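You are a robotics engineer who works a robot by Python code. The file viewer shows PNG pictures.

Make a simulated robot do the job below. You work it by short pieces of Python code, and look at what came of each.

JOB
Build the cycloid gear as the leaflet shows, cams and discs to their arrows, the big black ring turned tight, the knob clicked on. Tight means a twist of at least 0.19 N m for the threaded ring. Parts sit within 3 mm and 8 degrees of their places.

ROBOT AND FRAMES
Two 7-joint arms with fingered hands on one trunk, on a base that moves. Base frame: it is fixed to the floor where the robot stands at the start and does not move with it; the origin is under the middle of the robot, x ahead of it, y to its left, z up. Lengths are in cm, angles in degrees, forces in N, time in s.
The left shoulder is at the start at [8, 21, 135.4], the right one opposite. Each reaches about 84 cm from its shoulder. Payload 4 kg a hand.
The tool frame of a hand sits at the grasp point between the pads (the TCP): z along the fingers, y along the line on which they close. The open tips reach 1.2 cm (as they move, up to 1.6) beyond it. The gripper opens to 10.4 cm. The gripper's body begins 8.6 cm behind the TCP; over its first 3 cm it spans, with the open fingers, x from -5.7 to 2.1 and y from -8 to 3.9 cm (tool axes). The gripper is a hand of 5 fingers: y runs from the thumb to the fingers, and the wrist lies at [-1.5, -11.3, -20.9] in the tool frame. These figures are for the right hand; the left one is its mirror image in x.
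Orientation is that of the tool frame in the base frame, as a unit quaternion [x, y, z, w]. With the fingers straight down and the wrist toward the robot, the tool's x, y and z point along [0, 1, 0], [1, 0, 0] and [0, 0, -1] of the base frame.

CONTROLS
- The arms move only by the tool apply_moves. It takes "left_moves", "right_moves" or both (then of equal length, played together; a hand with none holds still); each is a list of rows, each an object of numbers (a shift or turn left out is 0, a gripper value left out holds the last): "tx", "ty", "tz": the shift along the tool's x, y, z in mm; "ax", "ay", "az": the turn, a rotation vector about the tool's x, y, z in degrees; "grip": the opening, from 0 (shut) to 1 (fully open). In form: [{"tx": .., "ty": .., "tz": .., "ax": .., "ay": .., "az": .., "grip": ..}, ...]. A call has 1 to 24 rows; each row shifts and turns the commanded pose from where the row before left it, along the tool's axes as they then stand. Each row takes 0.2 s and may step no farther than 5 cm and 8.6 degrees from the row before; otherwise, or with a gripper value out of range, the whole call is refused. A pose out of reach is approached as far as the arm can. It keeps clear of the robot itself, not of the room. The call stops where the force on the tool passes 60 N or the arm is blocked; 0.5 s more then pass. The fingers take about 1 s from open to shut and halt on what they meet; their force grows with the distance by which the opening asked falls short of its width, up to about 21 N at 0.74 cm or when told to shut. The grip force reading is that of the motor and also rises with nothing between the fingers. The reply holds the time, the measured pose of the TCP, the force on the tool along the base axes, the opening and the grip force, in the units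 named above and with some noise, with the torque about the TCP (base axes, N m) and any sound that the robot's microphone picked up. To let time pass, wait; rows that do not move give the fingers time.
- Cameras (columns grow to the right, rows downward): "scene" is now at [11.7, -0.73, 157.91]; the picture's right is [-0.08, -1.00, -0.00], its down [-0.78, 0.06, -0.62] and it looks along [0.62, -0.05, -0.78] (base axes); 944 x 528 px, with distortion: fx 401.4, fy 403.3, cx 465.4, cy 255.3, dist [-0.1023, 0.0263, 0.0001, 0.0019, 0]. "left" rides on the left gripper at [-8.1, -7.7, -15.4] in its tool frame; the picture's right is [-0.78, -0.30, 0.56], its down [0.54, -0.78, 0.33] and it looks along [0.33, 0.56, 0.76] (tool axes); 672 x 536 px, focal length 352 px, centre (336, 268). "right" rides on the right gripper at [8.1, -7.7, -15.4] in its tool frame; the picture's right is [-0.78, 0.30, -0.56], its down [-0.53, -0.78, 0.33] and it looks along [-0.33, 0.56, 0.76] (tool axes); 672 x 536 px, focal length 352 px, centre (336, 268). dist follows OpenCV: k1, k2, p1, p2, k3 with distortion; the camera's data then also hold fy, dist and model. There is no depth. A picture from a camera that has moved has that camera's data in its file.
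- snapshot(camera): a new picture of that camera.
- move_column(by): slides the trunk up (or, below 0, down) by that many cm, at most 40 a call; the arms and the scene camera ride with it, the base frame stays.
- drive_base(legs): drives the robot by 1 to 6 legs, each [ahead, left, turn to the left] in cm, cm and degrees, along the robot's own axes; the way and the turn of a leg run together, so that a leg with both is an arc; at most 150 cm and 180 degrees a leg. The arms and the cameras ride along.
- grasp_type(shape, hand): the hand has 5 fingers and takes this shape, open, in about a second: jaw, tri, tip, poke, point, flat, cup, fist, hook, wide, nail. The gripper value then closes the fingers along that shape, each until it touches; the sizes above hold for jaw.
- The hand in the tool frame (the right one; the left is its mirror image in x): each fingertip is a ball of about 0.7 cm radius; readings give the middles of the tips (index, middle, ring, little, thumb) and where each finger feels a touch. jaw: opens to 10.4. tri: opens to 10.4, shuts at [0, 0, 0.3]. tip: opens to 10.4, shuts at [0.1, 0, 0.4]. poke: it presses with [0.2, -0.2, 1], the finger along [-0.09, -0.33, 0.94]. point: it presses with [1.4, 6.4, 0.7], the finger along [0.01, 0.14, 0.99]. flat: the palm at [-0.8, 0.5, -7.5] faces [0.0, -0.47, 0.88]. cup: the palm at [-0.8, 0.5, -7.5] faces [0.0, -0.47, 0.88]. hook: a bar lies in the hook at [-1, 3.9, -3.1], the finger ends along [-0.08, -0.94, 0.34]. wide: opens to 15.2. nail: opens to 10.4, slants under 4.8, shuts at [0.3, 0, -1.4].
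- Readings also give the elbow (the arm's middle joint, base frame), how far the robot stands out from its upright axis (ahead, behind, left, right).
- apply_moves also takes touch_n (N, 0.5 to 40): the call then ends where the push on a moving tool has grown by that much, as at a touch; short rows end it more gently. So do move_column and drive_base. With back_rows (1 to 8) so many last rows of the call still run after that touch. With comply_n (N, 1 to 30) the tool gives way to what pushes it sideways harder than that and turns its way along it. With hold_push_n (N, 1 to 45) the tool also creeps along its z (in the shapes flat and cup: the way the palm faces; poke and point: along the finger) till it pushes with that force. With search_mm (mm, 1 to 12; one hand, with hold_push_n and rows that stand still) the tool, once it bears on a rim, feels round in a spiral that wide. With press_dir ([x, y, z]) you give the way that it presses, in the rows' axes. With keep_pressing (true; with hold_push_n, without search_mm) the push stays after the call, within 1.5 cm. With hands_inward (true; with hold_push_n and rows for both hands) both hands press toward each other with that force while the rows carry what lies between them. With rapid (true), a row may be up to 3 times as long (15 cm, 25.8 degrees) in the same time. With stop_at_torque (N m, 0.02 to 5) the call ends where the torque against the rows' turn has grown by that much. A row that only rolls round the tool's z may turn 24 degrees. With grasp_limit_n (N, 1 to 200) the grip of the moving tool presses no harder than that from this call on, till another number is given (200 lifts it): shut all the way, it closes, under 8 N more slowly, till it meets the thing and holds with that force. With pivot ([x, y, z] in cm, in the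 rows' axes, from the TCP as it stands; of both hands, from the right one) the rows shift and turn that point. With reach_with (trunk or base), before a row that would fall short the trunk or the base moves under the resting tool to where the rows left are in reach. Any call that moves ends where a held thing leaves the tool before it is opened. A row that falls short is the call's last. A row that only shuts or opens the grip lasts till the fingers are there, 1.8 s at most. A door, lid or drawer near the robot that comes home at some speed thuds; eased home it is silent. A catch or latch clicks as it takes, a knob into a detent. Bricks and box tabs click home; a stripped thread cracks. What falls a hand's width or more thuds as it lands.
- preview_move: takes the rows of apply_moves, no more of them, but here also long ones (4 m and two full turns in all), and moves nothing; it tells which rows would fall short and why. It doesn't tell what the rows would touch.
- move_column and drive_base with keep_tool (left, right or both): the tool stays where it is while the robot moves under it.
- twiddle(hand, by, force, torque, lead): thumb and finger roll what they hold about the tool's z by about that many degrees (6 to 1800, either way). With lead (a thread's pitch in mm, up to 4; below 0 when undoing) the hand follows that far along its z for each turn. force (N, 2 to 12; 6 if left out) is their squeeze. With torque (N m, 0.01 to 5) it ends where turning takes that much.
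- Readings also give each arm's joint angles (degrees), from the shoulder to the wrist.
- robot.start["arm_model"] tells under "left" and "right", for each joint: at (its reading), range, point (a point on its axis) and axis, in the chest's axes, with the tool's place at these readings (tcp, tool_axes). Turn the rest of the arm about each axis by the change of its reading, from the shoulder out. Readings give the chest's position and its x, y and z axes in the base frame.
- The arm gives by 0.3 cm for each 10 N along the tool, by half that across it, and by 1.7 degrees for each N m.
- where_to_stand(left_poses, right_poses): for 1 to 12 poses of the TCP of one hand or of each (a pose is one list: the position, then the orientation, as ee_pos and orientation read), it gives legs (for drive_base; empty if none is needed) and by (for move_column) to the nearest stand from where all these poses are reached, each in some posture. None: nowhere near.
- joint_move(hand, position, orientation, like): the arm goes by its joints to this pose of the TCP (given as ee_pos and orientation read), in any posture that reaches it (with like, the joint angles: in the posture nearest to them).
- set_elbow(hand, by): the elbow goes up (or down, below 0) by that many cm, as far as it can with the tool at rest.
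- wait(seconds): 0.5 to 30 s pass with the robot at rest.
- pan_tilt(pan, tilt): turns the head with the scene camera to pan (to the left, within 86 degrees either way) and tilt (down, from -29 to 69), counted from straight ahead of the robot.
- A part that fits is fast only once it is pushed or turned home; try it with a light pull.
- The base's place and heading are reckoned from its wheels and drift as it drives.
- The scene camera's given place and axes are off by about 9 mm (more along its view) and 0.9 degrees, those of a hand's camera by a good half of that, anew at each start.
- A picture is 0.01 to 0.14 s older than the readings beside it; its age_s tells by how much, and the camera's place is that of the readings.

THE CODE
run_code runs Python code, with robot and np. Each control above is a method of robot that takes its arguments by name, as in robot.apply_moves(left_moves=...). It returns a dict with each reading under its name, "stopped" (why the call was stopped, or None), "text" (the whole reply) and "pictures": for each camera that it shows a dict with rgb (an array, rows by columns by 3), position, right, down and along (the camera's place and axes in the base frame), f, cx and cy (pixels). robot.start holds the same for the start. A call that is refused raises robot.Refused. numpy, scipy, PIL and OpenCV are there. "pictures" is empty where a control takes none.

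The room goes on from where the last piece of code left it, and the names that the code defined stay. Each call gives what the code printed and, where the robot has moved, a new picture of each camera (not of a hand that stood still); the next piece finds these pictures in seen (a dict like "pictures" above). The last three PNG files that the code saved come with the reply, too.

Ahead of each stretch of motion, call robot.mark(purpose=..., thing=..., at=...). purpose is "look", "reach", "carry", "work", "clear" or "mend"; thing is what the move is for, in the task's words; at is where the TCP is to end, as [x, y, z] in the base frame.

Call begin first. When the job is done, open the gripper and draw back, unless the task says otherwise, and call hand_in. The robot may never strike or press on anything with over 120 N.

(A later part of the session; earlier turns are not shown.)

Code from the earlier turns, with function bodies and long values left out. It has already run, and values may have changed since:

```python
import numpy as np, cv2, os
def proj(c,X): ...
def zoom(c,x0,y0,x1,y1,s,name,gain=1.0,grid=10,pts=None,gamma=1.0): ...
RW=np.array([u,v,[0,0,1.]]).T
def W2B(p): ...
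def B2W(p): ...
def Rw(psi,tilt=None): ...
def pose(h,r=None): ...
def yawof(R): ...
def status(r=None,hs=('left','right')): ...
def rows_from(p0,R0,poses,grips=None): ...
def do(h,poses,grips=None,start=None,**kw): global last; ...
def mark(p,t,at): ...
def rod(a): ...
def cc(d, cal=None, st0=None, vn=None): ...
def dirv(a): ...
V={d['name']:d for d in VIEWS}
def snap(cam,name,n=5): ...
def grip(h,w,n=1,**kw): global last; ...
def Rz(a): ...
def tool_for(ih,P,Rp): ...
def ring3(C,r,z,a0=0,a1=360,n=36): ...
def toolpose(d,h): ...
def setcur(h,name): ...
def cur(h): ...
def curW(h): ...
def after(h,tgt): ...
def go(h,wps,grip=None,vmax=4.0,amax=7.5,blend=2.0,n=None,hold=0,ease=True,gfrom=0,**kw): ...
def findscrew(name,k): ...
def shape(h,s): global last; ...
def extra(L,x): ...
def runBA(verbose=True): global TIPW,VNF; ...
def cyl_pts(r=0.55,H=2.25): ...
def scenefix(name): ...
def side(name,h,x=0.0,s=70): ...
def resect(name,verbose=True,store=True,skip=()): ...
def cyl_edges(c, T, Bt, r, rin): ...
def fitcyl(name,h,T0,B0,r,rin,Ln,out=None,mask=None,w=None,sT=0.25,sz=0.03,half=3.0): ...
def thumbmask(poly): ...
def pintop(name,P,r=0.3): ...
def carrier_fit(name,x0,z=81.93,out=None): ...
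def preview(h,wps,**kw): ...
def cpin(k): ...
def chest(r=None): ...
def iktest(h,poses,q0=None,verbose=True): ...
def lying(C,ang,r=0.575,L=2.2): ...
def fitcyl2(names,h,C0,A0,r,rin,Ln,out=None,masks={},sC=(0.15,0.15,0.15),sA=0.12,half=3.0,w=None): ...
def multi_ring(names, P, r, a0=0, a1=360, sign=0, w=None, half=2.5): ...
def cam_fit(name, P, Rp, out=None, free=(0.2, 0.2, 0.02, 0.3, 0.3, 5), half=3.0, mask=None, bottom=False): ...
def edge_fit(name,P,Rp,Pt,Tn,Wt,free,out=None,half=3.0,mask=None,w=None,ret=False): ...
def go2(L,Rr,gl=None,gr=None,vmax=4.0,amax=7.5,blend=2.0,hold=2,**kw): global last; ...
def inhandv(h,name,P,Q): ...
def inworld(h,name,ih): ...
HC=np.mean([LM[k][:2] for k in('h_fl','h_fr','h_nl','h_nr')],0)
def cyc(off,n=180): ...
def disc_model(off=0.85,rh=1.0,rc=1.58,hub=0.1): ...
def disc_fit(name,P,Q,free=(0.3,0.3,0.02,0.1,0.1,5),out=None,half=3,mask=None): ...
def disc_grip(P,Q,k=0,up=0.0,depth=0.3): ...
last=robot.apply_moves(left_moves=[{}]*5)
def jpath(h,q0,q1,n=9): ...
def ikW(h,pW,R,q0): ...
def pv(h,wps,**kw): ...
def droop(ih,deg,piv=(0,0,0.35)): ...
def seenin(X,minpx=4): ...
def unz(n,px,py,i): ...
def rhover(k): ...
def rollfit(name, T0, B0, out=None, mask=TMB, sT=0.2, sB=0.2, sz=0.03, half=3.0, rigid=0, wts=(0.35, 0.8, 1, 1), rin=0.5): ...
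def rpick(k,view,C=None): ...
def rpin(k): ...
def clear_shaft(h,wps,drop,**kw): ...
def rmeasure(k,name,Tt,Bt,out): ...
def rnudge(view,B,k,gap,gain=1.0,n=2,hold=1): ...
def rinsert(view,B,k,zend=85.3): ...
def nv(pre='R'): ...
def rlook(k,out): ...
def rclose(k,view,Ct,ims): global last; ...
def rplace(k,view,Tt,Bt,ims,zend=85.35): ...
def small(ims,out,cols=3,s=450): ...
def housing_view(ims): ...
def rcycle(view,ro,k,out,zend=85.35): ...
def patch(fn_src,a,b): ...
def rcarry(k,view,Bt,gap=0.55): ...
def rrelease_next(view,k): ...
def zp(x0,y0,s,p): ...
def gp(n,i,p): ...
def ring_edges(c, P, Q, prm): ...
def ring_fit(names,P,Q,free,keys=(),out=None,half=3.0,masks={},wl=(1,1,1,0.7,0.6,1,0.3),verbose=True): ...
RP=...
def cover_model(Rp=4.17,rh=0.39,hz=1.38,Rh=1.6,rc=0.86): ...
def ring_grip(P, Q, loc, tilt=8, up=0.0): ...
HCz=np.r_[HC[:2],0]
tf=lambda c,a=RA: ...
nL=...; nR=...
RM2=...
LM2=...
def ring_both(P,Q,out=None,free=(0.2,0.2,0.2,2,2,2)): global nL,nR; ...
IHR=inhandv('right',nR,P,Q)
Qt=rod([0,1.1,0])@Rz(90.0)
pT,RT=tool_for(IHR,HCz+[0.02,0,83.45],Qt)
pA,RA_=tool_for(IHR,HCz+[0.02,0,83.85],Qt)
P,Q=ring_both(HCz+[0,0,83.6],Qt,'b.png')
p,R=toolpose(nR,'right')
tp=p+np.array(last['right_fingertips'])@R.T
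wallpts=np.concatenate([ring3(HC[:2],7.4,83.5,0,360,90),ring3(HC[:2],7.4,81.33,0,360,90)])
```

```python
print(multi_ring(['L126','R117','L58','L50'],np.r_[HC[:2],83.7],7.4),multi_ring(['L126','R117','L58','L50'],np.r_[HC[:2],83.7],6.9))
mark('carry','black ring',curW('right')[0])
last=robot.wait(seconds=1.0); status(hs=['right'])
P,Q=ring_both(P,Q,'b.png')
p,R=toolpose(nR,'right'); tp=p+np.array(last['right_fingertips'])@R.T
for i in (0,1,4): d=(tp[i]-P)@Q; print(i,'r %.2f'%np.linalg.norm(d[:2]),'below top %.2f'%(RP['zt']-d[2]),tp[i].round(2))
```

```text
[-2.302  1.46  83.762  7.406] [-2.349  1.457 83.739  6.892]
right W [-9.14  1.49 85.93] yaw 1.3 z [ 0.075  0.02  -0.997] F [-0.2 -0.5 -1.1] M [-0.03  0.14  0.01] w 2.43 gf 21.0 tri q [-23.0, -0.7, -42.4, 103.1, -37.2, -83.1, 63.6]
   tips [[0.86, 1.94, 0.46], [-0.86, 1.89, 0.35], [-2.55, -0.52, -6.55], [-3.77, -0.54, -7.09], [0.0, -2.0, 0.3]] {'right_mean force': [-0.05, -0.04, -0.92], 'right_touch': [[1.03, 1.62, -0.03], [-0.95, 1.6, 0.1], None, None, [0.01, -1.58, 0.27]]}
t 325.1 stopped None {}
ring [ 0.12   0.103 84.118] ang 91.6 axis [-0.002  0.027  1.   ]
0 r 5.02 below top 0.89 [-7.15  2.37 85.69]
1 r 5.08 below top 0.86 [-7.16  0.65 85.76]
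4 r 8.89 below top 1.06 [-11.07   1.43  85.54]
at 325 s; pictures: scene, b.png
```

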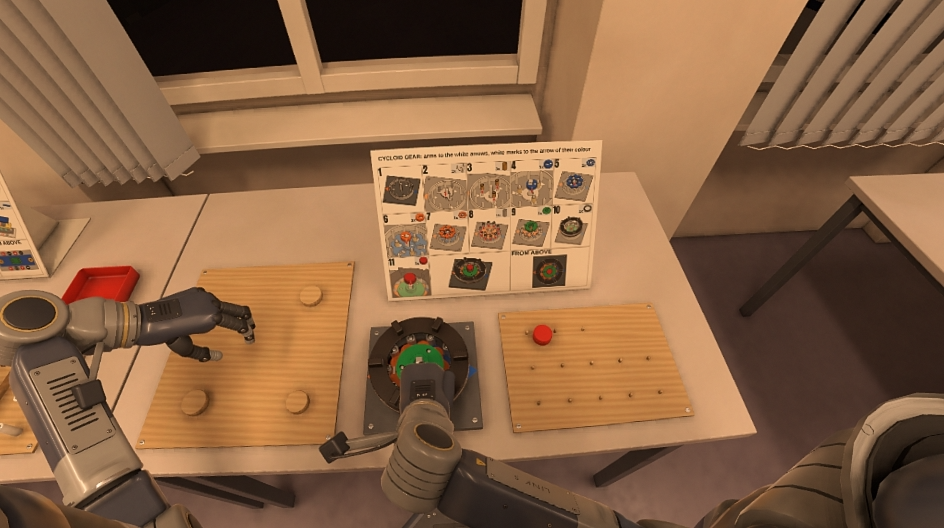

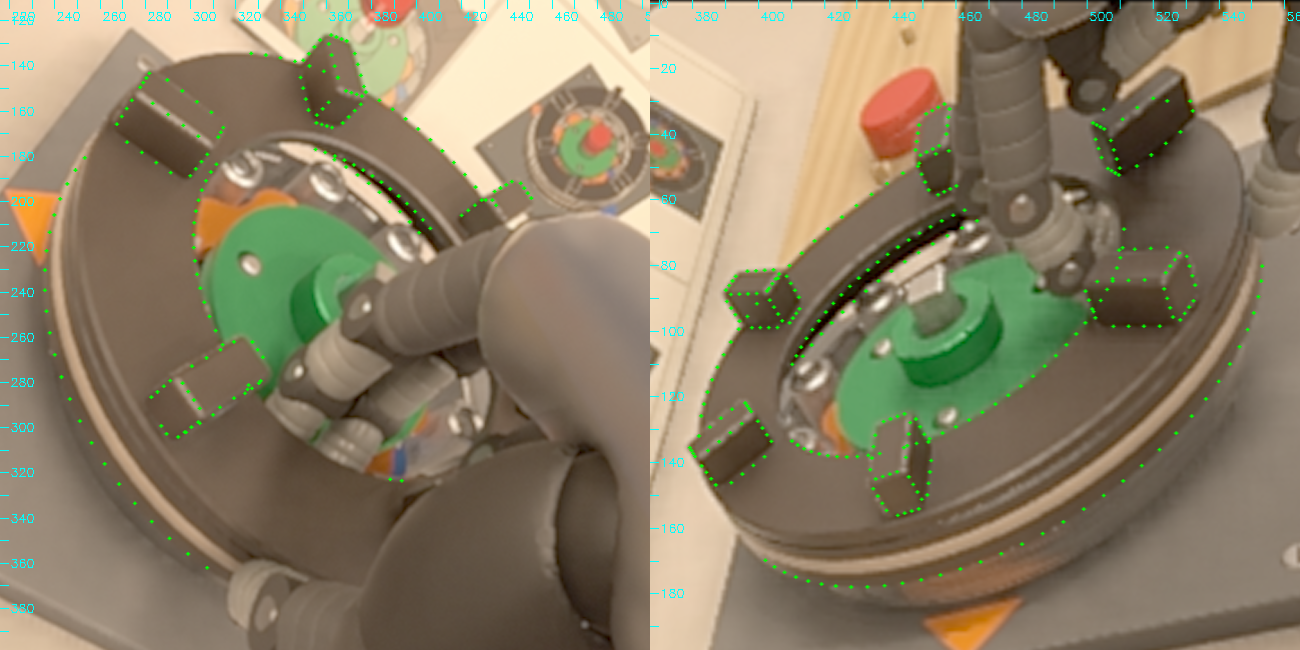

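```python
IHR=inhandv('right',nR,P,Q); setcur('right',nR)
Qt=rod([0.7,0.7,0])@Q; print(Qt[:,2])
pT,RT=tool_for(IHR,HCz+[0.02,0.02,P[2]-0.02],Qt); print(pT-curW('right')[0])
go('right',[(pT,RT)],n=2,ease=False,hold=2); status(hs=['right'])
P,Q=ring_both(HCz+[0,0,84.05],Qt,'b.png')
p,R=toolpose(nR,'right'); tp=p+np.array(last['right_fingertips'])@R.T
for i in (0,1,4): d=(tp[i]-P)@Q; print(i,'r %.2f'%np.linalg.norm(d[:2]),'below top %.2f'%(RP['zt']-d[2]),tp[i].round(2))
```

```text
[0.01  0.015 1.   ]
[-0.077 -0.107  0.063]
right W [-9.18  1.39 86.1 ] yaw 1.1 z [ 0.059  0.032 -0.998] F [-0.3  0.3 -1.1] M [ 0.01  0.12 -0.03] w 2.34 gf 21.3 tri q [-22.5, -1.0, -41.8, 103.8, -36.0, -82.7, 62.8]
   tips [[0.86, 1.94, 0.46], [-0.86, 1.89, 0.35], [-2.55, -0.52, -6.55], [-3.77, -0.54, -7.09], [-0.1, -2.08, 0.28]] {'right_mean force': [0.22, -0.48, -1.07], 'right_touch': [[0.96, 1.63, 0.0], [-1.0, 1.6, 0.16], None, None, [-0.01, -1.52, 0.22]], "right joints allow a turn about the tool's z of": [40.0, -270.0]}
t 325.9 stopped None {}
ring [ 0.029  0.021 84.091] ang 91.0 axis [0.007 0.009 1.   ]
0 r 5.02 below top 0.91 [-7.21  2.29 85.7 ]
1 r 5.06 below top 0.87 [-7.23  0.57 85.76]
4 r 8.96 below top 1.03 [-11.21   1.25  85.62]
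at 326 s; pictures: scene, b.png
```

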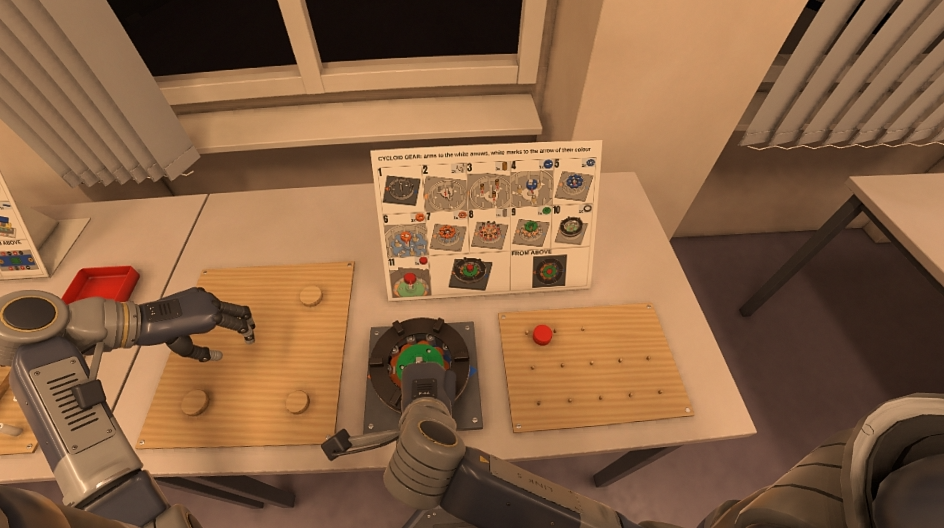

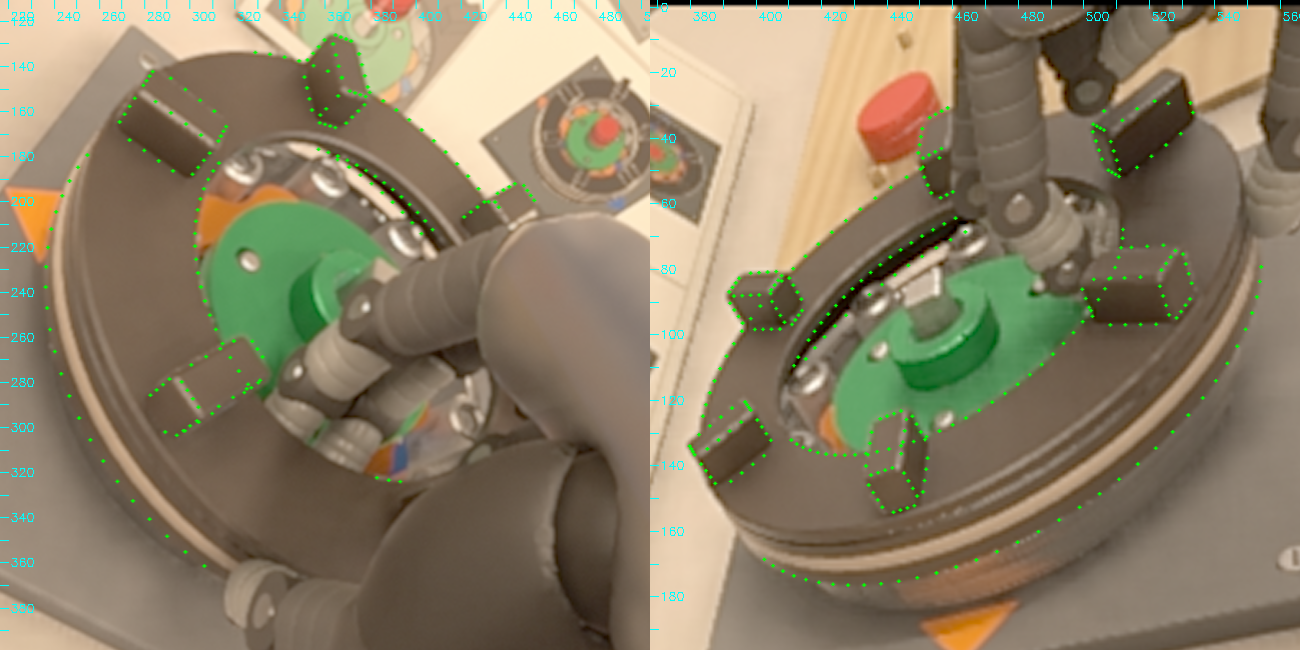

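```python
mark('clear','black ring',curW('right')[0]+[0,0,3])
grip('right',3.4,n=2); status(hs=['right']); print([ (k,last[k]) for k in last if 'sound' in k or 'hear' in k])
P0=P.copy()
nR=nv(); snap('right',nR); resect(nR,verbose=False); nL=nv('L'); snap('left',nL); resect(nL,verbose=False)
zoom(V[nL],365,10,565,200,5,'a.png',gamma=0.5)
best=None
for z0 in (84.05,83.7,83.35,83.0):
    Pq,Qq,_=ring_fit([nL],HCz+[0,0,z0],Rz(91),(0.1,0.1,0.3,2,2,2),masks={nL:LM2},half=3)
```

```text
right W [-9.19  1.38 86.06] yaw 1.3 z [ 0.063  0.033 -0.997] F [0.6 0.3 0.1] M [-0.01  0.01 -0.01] w 3.35 gf 0.1 tri q [-22.5, -1.2, -41.9, 103.7, -36.3, -82.4, 63.0]
   tips [[0.95, 2.4, 0.37], [-0.87, 2.39, 0.41], [-2.54, -0.66, -5.61], [-3.59, -0.82, -6.32], [-0.04, -2.46, 0.31]] {'right_mean force': [0.1, -0.15, -0.34], "right joints allow a turn about the tool's z of": [40.0, -270.0]}
t 327.4 stopped None {}
[]
['L142'] P [-2.34  1.42 83.72] ang 90.64 axis [ 0.033 -0.035  0.999] {}
['L142'] P [-2.31  1.5  83.45] ang 90.63 axis [ 0.001 -0.003  1.   ] {}
['L142'] P [-2.31  1.49 83.44] ang 90.64 axis [ 0.001 -0.003  1.   ] {}
['L142'] P [-2.3   1.47 83.43] ang 90.65 axis [ 0.    -0.002  1.   ] {}
at 327 s; pictures: scene, right, a.png
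```

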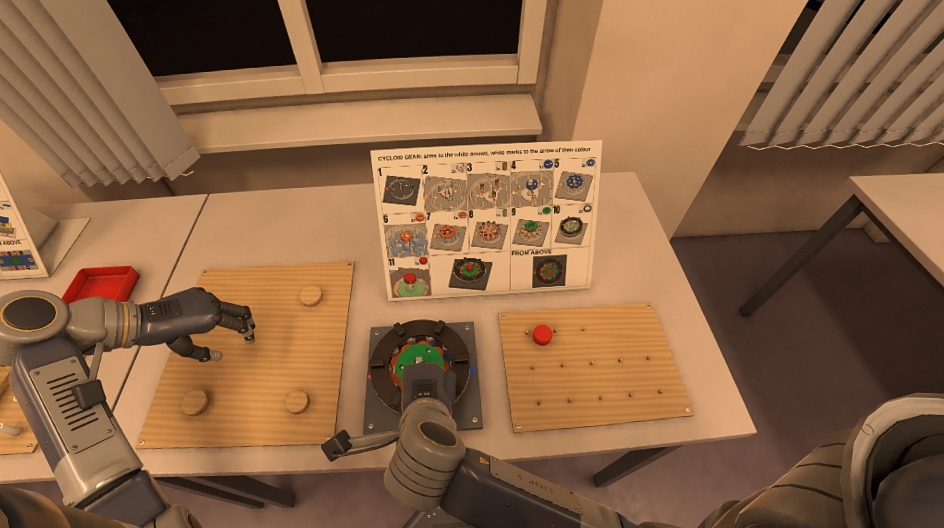

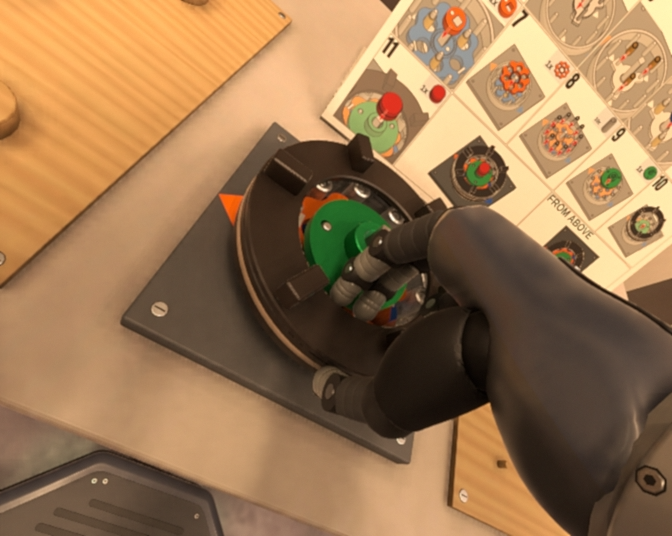

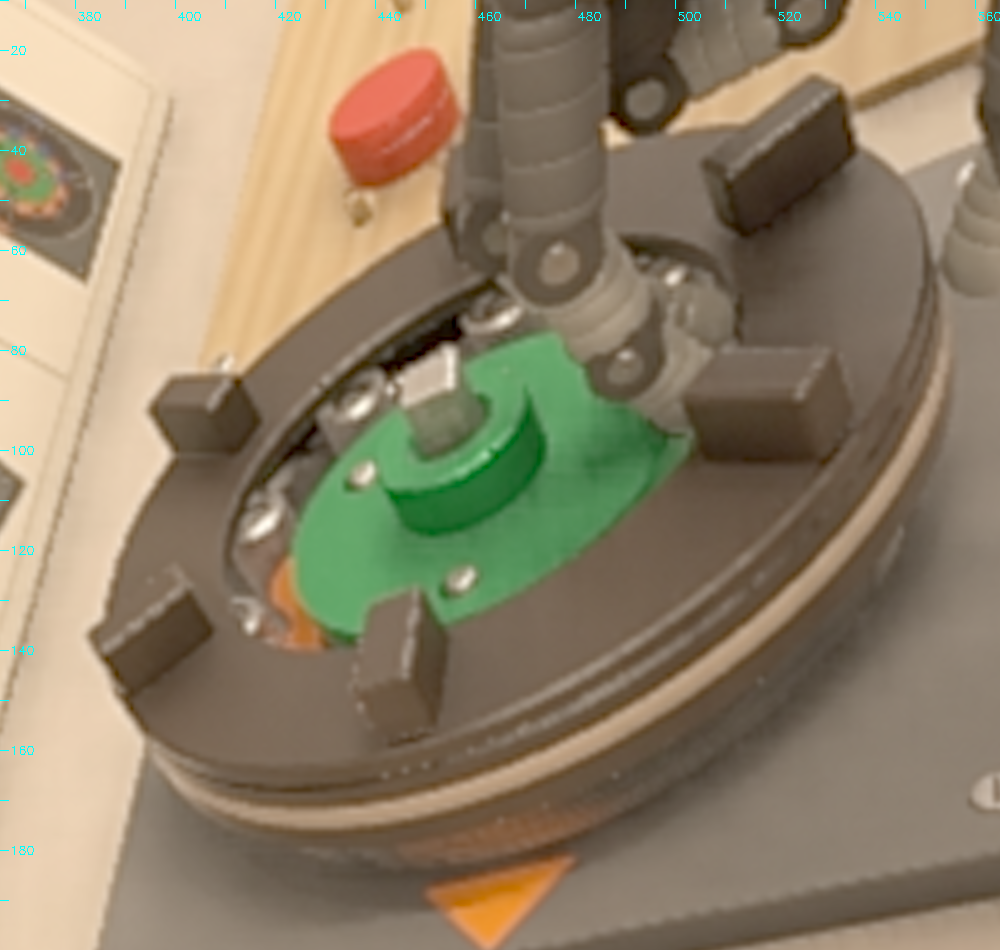

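```python
P,Q=ring_both(HCz+[0,0,83.44],Rz(90.65),None,free=(0.1,0.1,0.2,1,1,1)); RLOG=[(0,P[2])]
setcur('right',nR); p0,R0=curW('right')
RK=Rw(0,[-8,0,0])
pe=HCz+7.1*dirv(174)+[0,0,90.6]
mark('reach','black ring (a lug)',HCz+7.1*dirv(172)+[0,0,87.3])
go('right',[(p0+[0,0,2.2],RW@R0),(pe,RK)],vmax=2.5,blend=1.0,hold=1)
shape('right','poke'); status(hs=['right'])
nR=nv(); snap('right',nR); resect(nR); nL=nv('L'); snap('left',nL); resect(nL,verbose=False)
p,R=toolpose(nR,'right'); print(p+np.array(last['right_fingertips'])@R.T)
zoom(V[nL],365,0,565,200,5,'a.png',gamma=0.5);
```

```text
ring [-0.041  0.016 83.449] ang 90.7 axis [0.009 0.002 1.   ]
right W [-9.47  2.27 90.51] yaw -0.1 z [ 0.139  0.004 -0.99 ] F [ 0.9 -0.1  0.5] M [ 0.02  0.   -0.01] w 0.01 gf 0.1 poke q [-26.8, 4.8, -45.5, 106.9, -39.6, -93.8, 65.3]
   tips [[0.05, 0.69, 0.48], [-0.92, -0.37, -4.35], [-2.49, -0.73, -5.36], [-3.76, -0.85, -5.48], [0.85, -0.02, -3.85]] {}
t 330.2 stopped None {}
resect R145 ['h_nl', 'h_nr', 'rb_nl'] [ 0.001 -0.004 -0.016 -0.006  0.065 -0.012] res [-0.1  0.2  0.1 -0.   0.  -0.1]
[[ -8.676   2.224  90.149]
 [-10.393   1.255  94.787]
 [-10.892  -0.314  95.737]
 [-11.03   -1.584  95.839]
 [ -9.973   3.025  94.341]]
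at 330 s; pictures: scene, right, a.png
```

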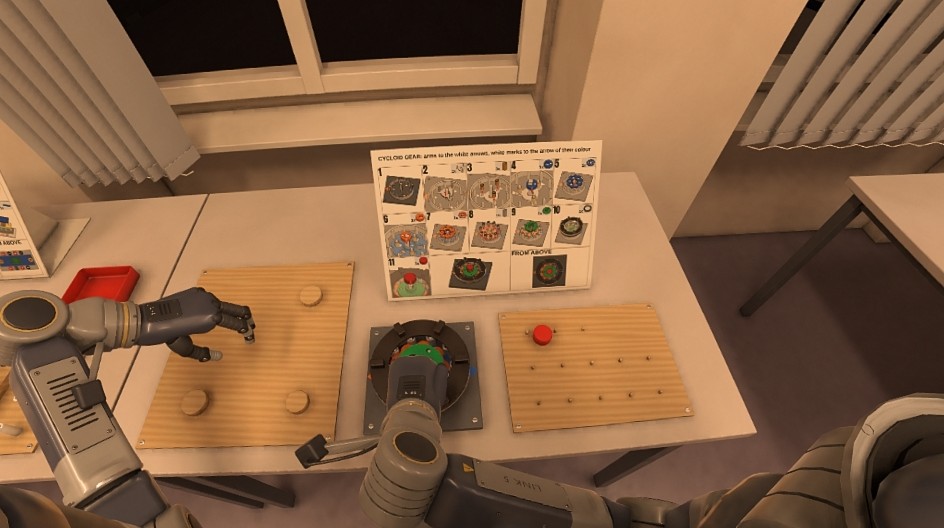

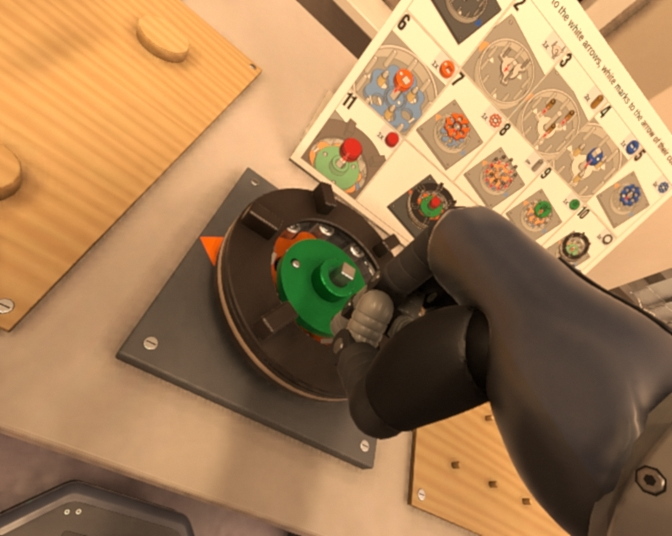

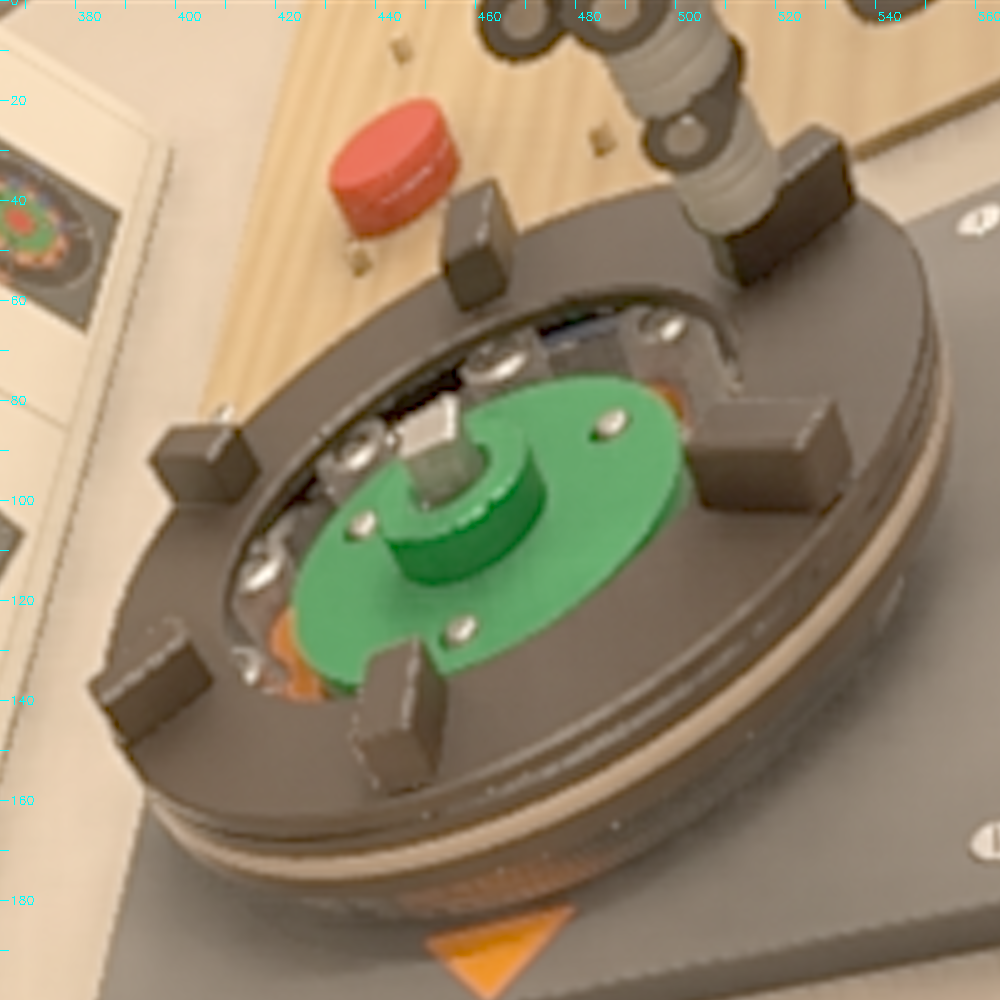

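```python
BALL=np.array([0.05,0.69,0.48]); RKw=RW.T@RK
def crankpose(th,zb,r=7.1): return (W2B(HCz+r*dirv(th)+[0,0,zb]-RKw@BALL),RK)
def ballnow(view=None):
    if view: p,R=toolpose(view,'right')
    else: p,R=pose('right'); p,R=B2W(p),RW.T@R
    b=p+R@np.array(last['right_fingertips'][0]); d=b-HCz
    return b,np.degrees(np.arctan2(d[1],d[0])),np.linalg.norm(d[:2])
def ring_meas(ang,z,out=None):
    global nR,nL
    nR=nv(); snap('right',nR); resect(nR,verbose=False); nL=nv('L'); snap('left',nL); resect(nL,verbose=False)
    P,Q=HCz+[0,0,z],Rz(ang)
    for half in (5,2.5): P,Q,_=ring_fit([nL],P,Q,(0.03,0.03,0.2,0.7,0.7,4),out=out,half=half,verbose=False)
    a=np.degrees(np.arctan2(Q[1,0],Q[0,0])); a=ang+(a-ang+180)%360-180
    print('ring',(P-HCz).round(3),'ang %.1f'%a,'axis',Q[:,2].round(3)); return P,Q,a
setcur('right',nR)
ZBALL=86.92
pre=[crankpose(174,89.0),crankpose(173.5,87.7),crankpose(172.5,87.05),crankpose(170,ZBALL)]
arc=[crankpose(th,ZBALL-0.2*(160-th)/360*(th<160)) for th in np.arange(165,39,-7.5)]
r=robot.preview_move(right_moves=rows_from(*cur('right'),pre+arc)); print(r['text'][:200])
if 'every row is in reach' in r['text']:
    do('right',pre[:2],start=cur('right')); after('right',pre[1])
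    mark('work','black ring',B2W(arc[-1][0]))
    do('right',pre[2:]+arc,start=cur('right'),touch_n=2.5); after('right',arc[-1]); status(hs=['right'])
    b,th,rr=ballnow(); print(b,th,rr)
    P,Q,ANG=ring_meas(th-9.7,83.4,'a.png'); print(ballnow(nR))
```

```text
every row is in reach
right fingertips at the last pose, as now bent (base frame): [[82.1, 4.0, 86.9], [80.7, 2.5, 91.6], [80.8, 0.9, 92.4], [80.9, -0.4, 92.6], [80.6, 4.4, 91.2]]
right W [ 1.91  6.46 87.17] yaw -0.1 z [ 0.139  0.004 -0.99 ] F [ 0.1 -1.1 -0.5] M [ 0.03 -0.01  0.  ] w 0.01 gf 0.0 poke q [-24.8, 21.5, -40.3, 84.2, -27.2, -81.8, 66.1]
   tips [[0.2, 0.12, 0.2], [-0.9, -0.44, -4.73], [-2.51, -0.72, -5.46], [-3.73, -0.79, -6.11], [0.62, -0.24, -4.19]] {"right joints allow a turn about the tool's z of": [120.0, -230.0]}
t 338.1 stopped None {}
[ 2.053  6.665 86.989] 50.07467881094342 6.77750684865158
ring [ 0.005  0.008 83.385] ang 37.2 axis [-0.007 -0.005  1.   ]
(array([ 2.118,  6.65 , 87.079]), np.float64(49.57494398024493), np.float64(6.807840377684801))
at 338 s; pictures: scene, right, a.png
```

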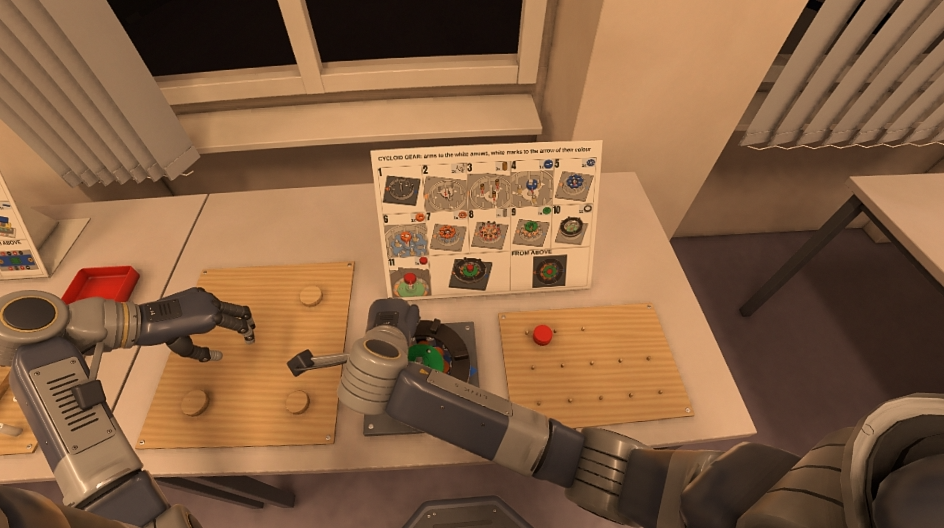

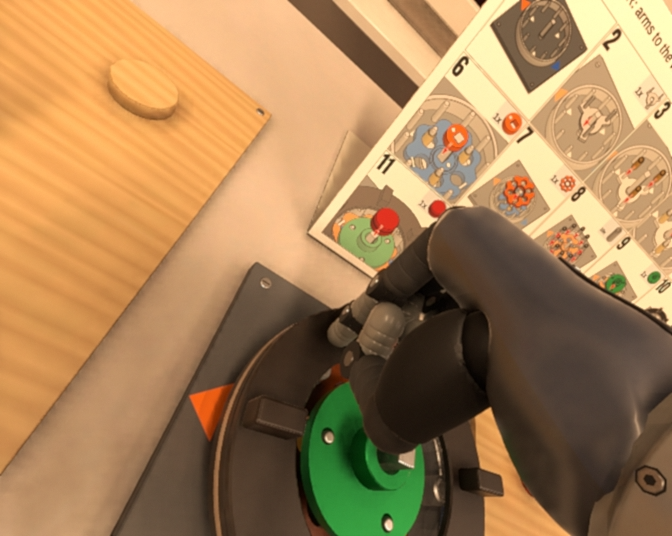

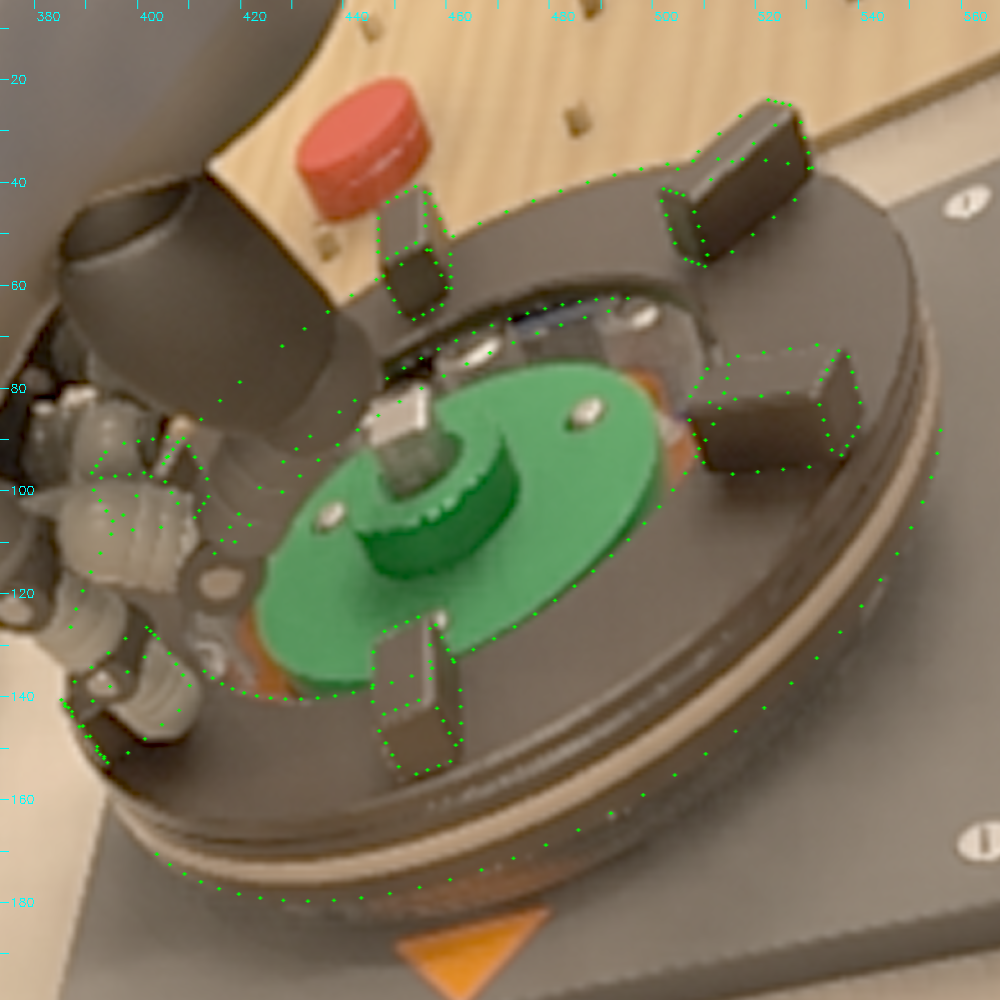

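```python
RLOG=[(0,83.445),(150.65-ANG,P[2])]
BALL=np.array([0.2,0.12,0.2])
def crank(th0,dth,zb0,pitch=0.2,step=7.5,touch=2.5,view=None,r0=7.1,z0=None):
    if view: setcur('right',view)
    n=int(np.ceil(dth/step)); ths=th0-dth*np.arange(1,n+1)/n
    poses=[]
    for i,t in enumerate(ths):
        f=min(1,(i+1)/3); zb=zb0-pitch*(th0-t)/360
        poses.append(crankpose(t,zb if z0 is None else z0+(zb-z0)*f,r0+(7.1-r0)*f))
    r=robot.preview_move(right_moves=rows_from(*cur('right'),poses))
    if 'every row is in reach' not in r['text']: print(r['text'][:300]); return False
    mark('work','black ring',B2W(poses[-1][0]))
    do('right',poses,start=cur('right'),touch_n=touch); after('right',poses[-1]); status(hs=['right']); return True
b,th,rr=ballnow(nR); TH=th
if crank(TH,180,86.78,view=nR,r0=rr,z0=b[2]):
    b,th,rr=ballnow(); TH=TH+((th-TH+270)%360-270); print(b,TH,rr)
    P,Q,ANG=ring_meas(TH-10.5,P[2]-0.08,'a.png'); print(ballnow(nR)); RLOG.append((150.65-ANG,P[2])); print(RLOG)
```

```text
right W [-6.97 -4.01 86.7 ] yaw -0.1 z [ 0.14 -0.   -0.99] F [ 0.3  0.6 -1.2] M [ 0.03 -0.01  0.01] w 0.01 gf 0.1 poke q [-9.7, -12.3, -42.1, 109.9, -43.5, -71.8, 53.3]
   tips [[0.2, 0.12, 0.2], [-0.9, -0.44, -4.73], [-2.51, -0.72, -5.46], [-3.73, -0.79, -6.11], [0.62, -0.24, -4.19]] {'right_touch': [[0.66, -0.33, 0.17], None, None, None, None], "right joints allow a turn about the tool's z of": [50.0, -280.0]}
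t 347.5 stopped None {}
[-6.818 -3.807 86.519] -130.6029827364892 6.947900909429355
ring [-0.004 -0.004 83.19 ] ang -140.7 axis [-0.001 -0.005  1.   ]
(array([-6.878, -3.847, 86.675]), np.float64(-130.76714140480908), np.float64(7.017134480385765))
[(0, 83.445), (np.float64(113.42162282937753), np.float64(83.3853510515035)), (np.float64(291.3503211746689), np.float64(83.19047857269182))]
at 348 s; pictures: scene, right, a.png
```

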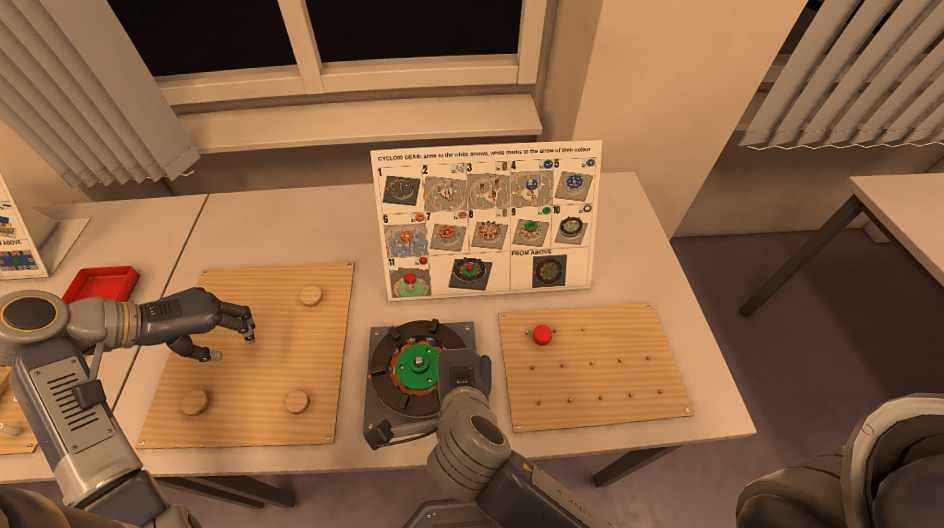

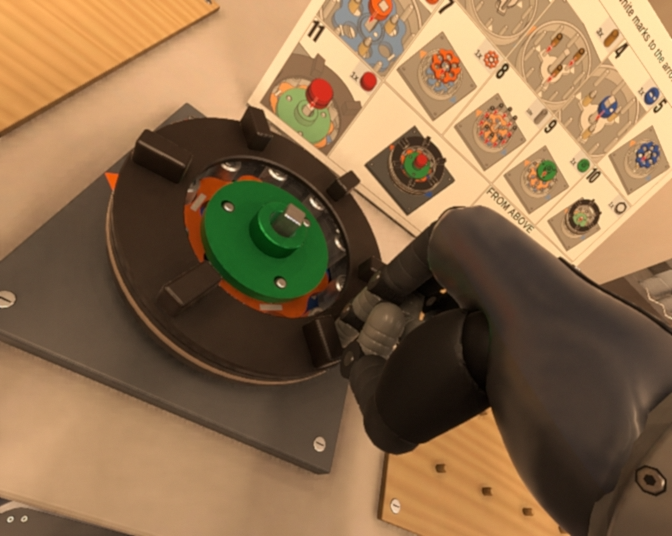

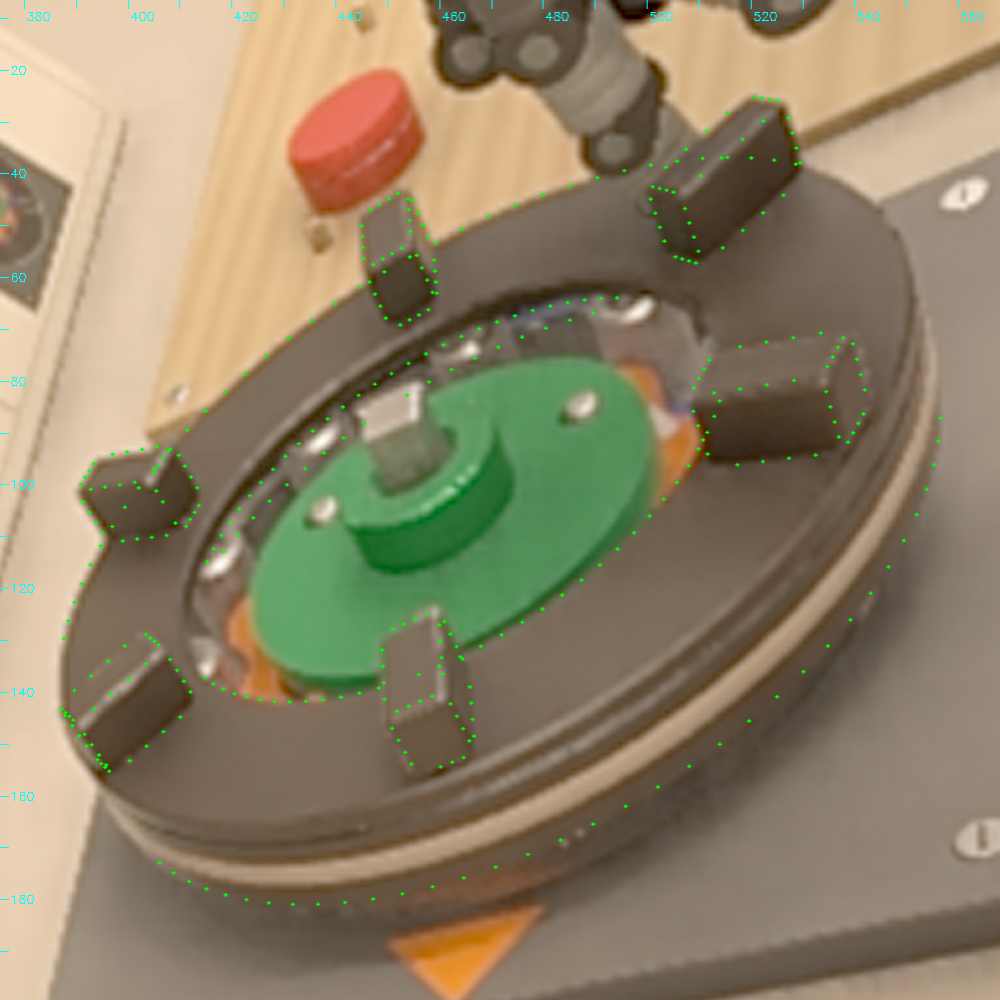

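```python
def zball(turned): return 83.445-0.3*turned/360+2.49+0.97
def crank_slow(view,total):
    global TH
    setcur('right',view); b,th,rr=ballnow(view); TH=TH+((th-TH+180)%360-180)
    t0=TH; n=int(total/2.25); poses=[]
    for i in range(n):
        t=t0-2.25*(i+1); f=min(1,(i+1)/8); zb=zball(160.4-t)
        poses.append(crankpose(t,b[2]+(zb-b[2])*f,rr+(7.1-rr)*f))
    for i in range(0,n,24):
        seg=poses[i:i+24]
        r=robot.preview_move(right_moves=rows_from(*cur('right'),seg))
        if 'every row is in reach' not in r['text']: print(r['text'][:300]); break
        mark('work','black ring',B2W(seg[-1][0]))
        do('right',seg,start=cur('right'),touch_n=2.2); after('right',seg[-1])
        bb,th,_=ballnow(); TH=TH+((th-TH+180)%360-180)
        print('TH %.1f'%TH,'F',(RW.T@np.array(last['right_contact_force'])).round(1),last['right_fingertips'][0],last.get('right_touch'),last['stopped'],last['clock'])
        if last['stopped']: break
crank_slow(nR,162)
P,Q,ANG=ring_meas(TH-10.5,P[2]-0.1,'a.png'); print(ballnow(nR)); RLOG.append((150.65-ANG,P[2])); print(np.round(RLOG,2))
```

```text
TH -180.5 F [-0.3  0.5  0.7] [0.27, -0.08, 0.26] [[0.97, 0.33, -0.38], None, None, None, None] stopped in row 24 (right hand): the force on the tool changed by as much as was asked; the commanded pose now lies on the row's line, as far along as the tool got 352.8
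ring [-0.017 -0.002 83.164] ang -190.3 axis [ 0.003 -0.004  1.   ]
(array([-9.544,  1.504, 86.491]), np.float64(179.71523217738962), np.float64(7.247524831550831))
[[  0.    83.44]
 [113.42  83.39]
 [291.35  83.19]
 [340.99  83.16]]
at 353 s; pictures: scene, right, a.png
```

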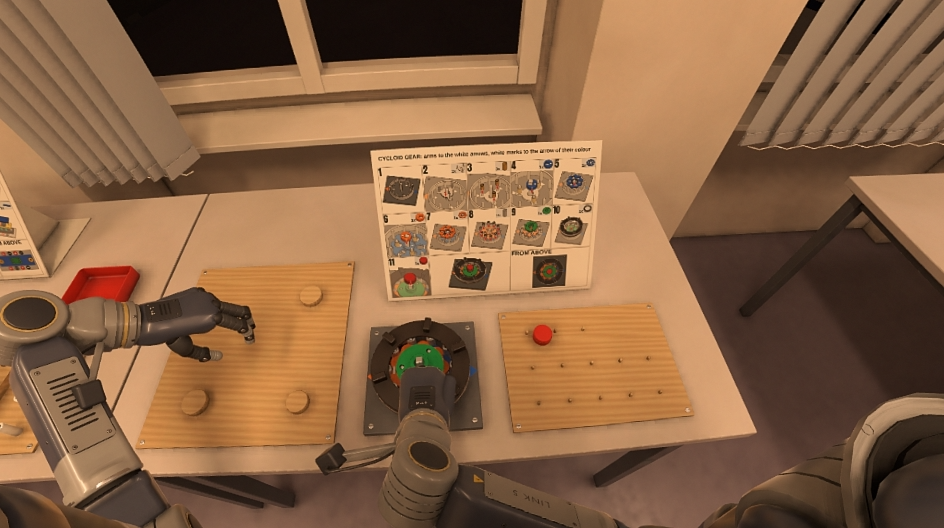

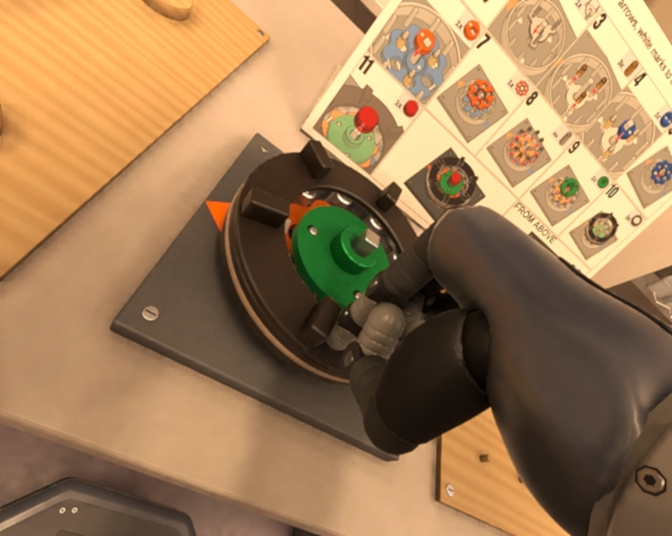

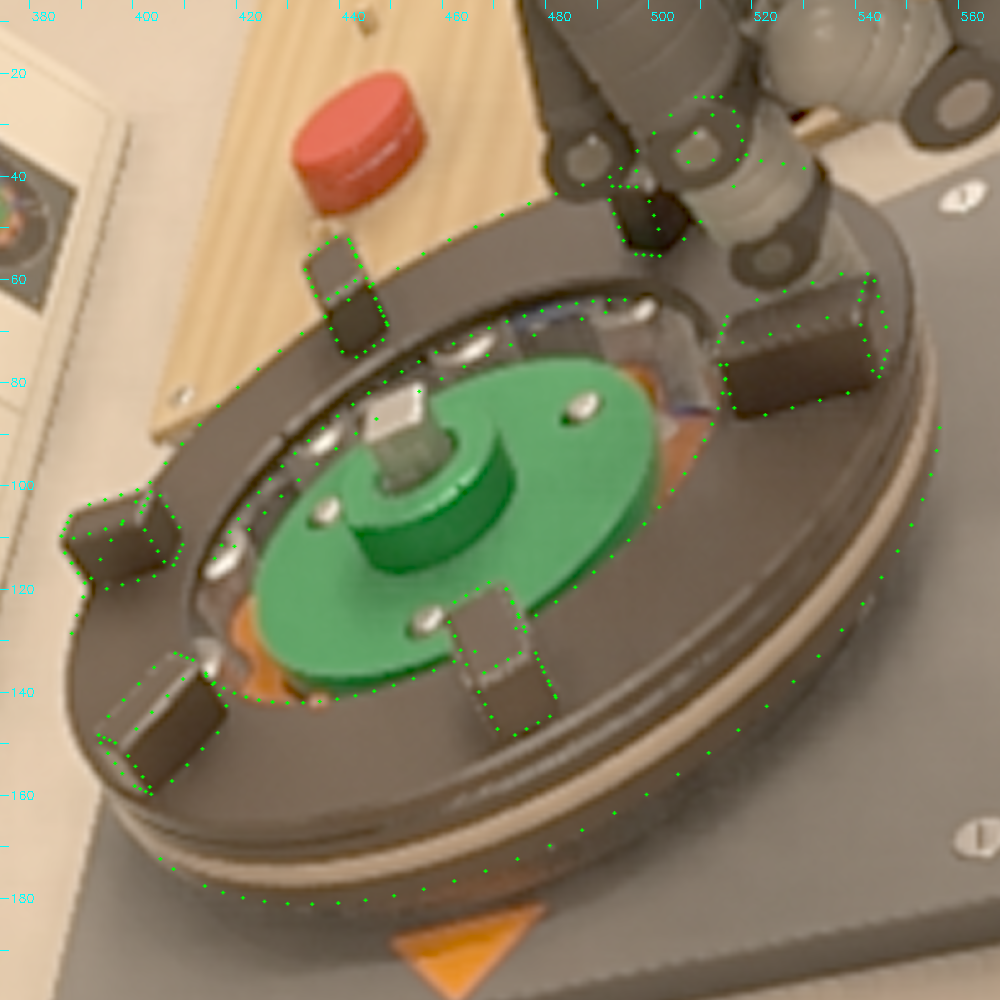

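```python
def zball(turned): return 83.445-0.3*turned/360+2.49+1.12
def crank_slow(view,total,step=2.25,touch=2.2,hold=0):
    global TH
    setcur('right',view); b,th,rr=ballnow(view); TH=TH+((th-TH+180)%360-180)
    p0,R0=cur('right'); t0=TH; n=int(total/step); poses=[]
    off=p0-crankpose(t0,zball(160.4-t0))[0]
    for i in range(n):
        t=t0-step*(i+1); f=min(1,(i+1)/4)
        poses.append((crankpose(t,zball(160.4-t))[0]+(1-f)*off,RK))
    for i in range(0,n,24):
        seg=poses[i:i+24]
        r=robot.preview_move(right_moves=rows_from(*cur('right'),seg))
        if 'every row is in reach' not in r['text']: print(r['text'][:300]); break
        mark('work','black ring',B2W(seg[-1][0]))
        do('right',seg,start=cur('right'),touch_n=touch); after('right',seg[-1])
        bb,th,_=ballnow(); TH=TH+((th-TH+180)%360-180)
        print('TH %.1f'%TH,'z %.2f'%bb[2],'F',(RW.T@np.array(last['right_contact_force'])).round(1),last['right_fingertips'][0],last.get('right_touch'),last['stopped'],last['clock'])
        if last['stopped']: break
crank_slow(nR,162)
P,Q,ANG=ring_meas(TH-10.5,P[2]-0.05,'a.png'); print(ballnow(nR)); RLOG.append((150.65-ANG,P[2])); print(np.round(RLOG,2))
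```

```text
TH -181.0 z 86.57 F [0.4 0.2 0.2] [0.21, 0.11, 0.29] None stopped in row 3 (right hand): the force on the tool changed by as much as was asked; the commanded pose now lies on the row's line, as far along as the tool got 353.8
ring [-0.017 -0.01  83.173] ang -192.5 axis [ 0.004 -0.006  1.   ]
(array([-9.377,  1.611, 86.498]), np.float64(178.83721311831007), np.float64(7.082532339711621))
[[  0.    83.44]
 [113.42  83.39]
 [291.35  83.19]
 [340.99  83.16]
 [343.11  83.17]]
at 354 s; pictures: scene, a.png
```

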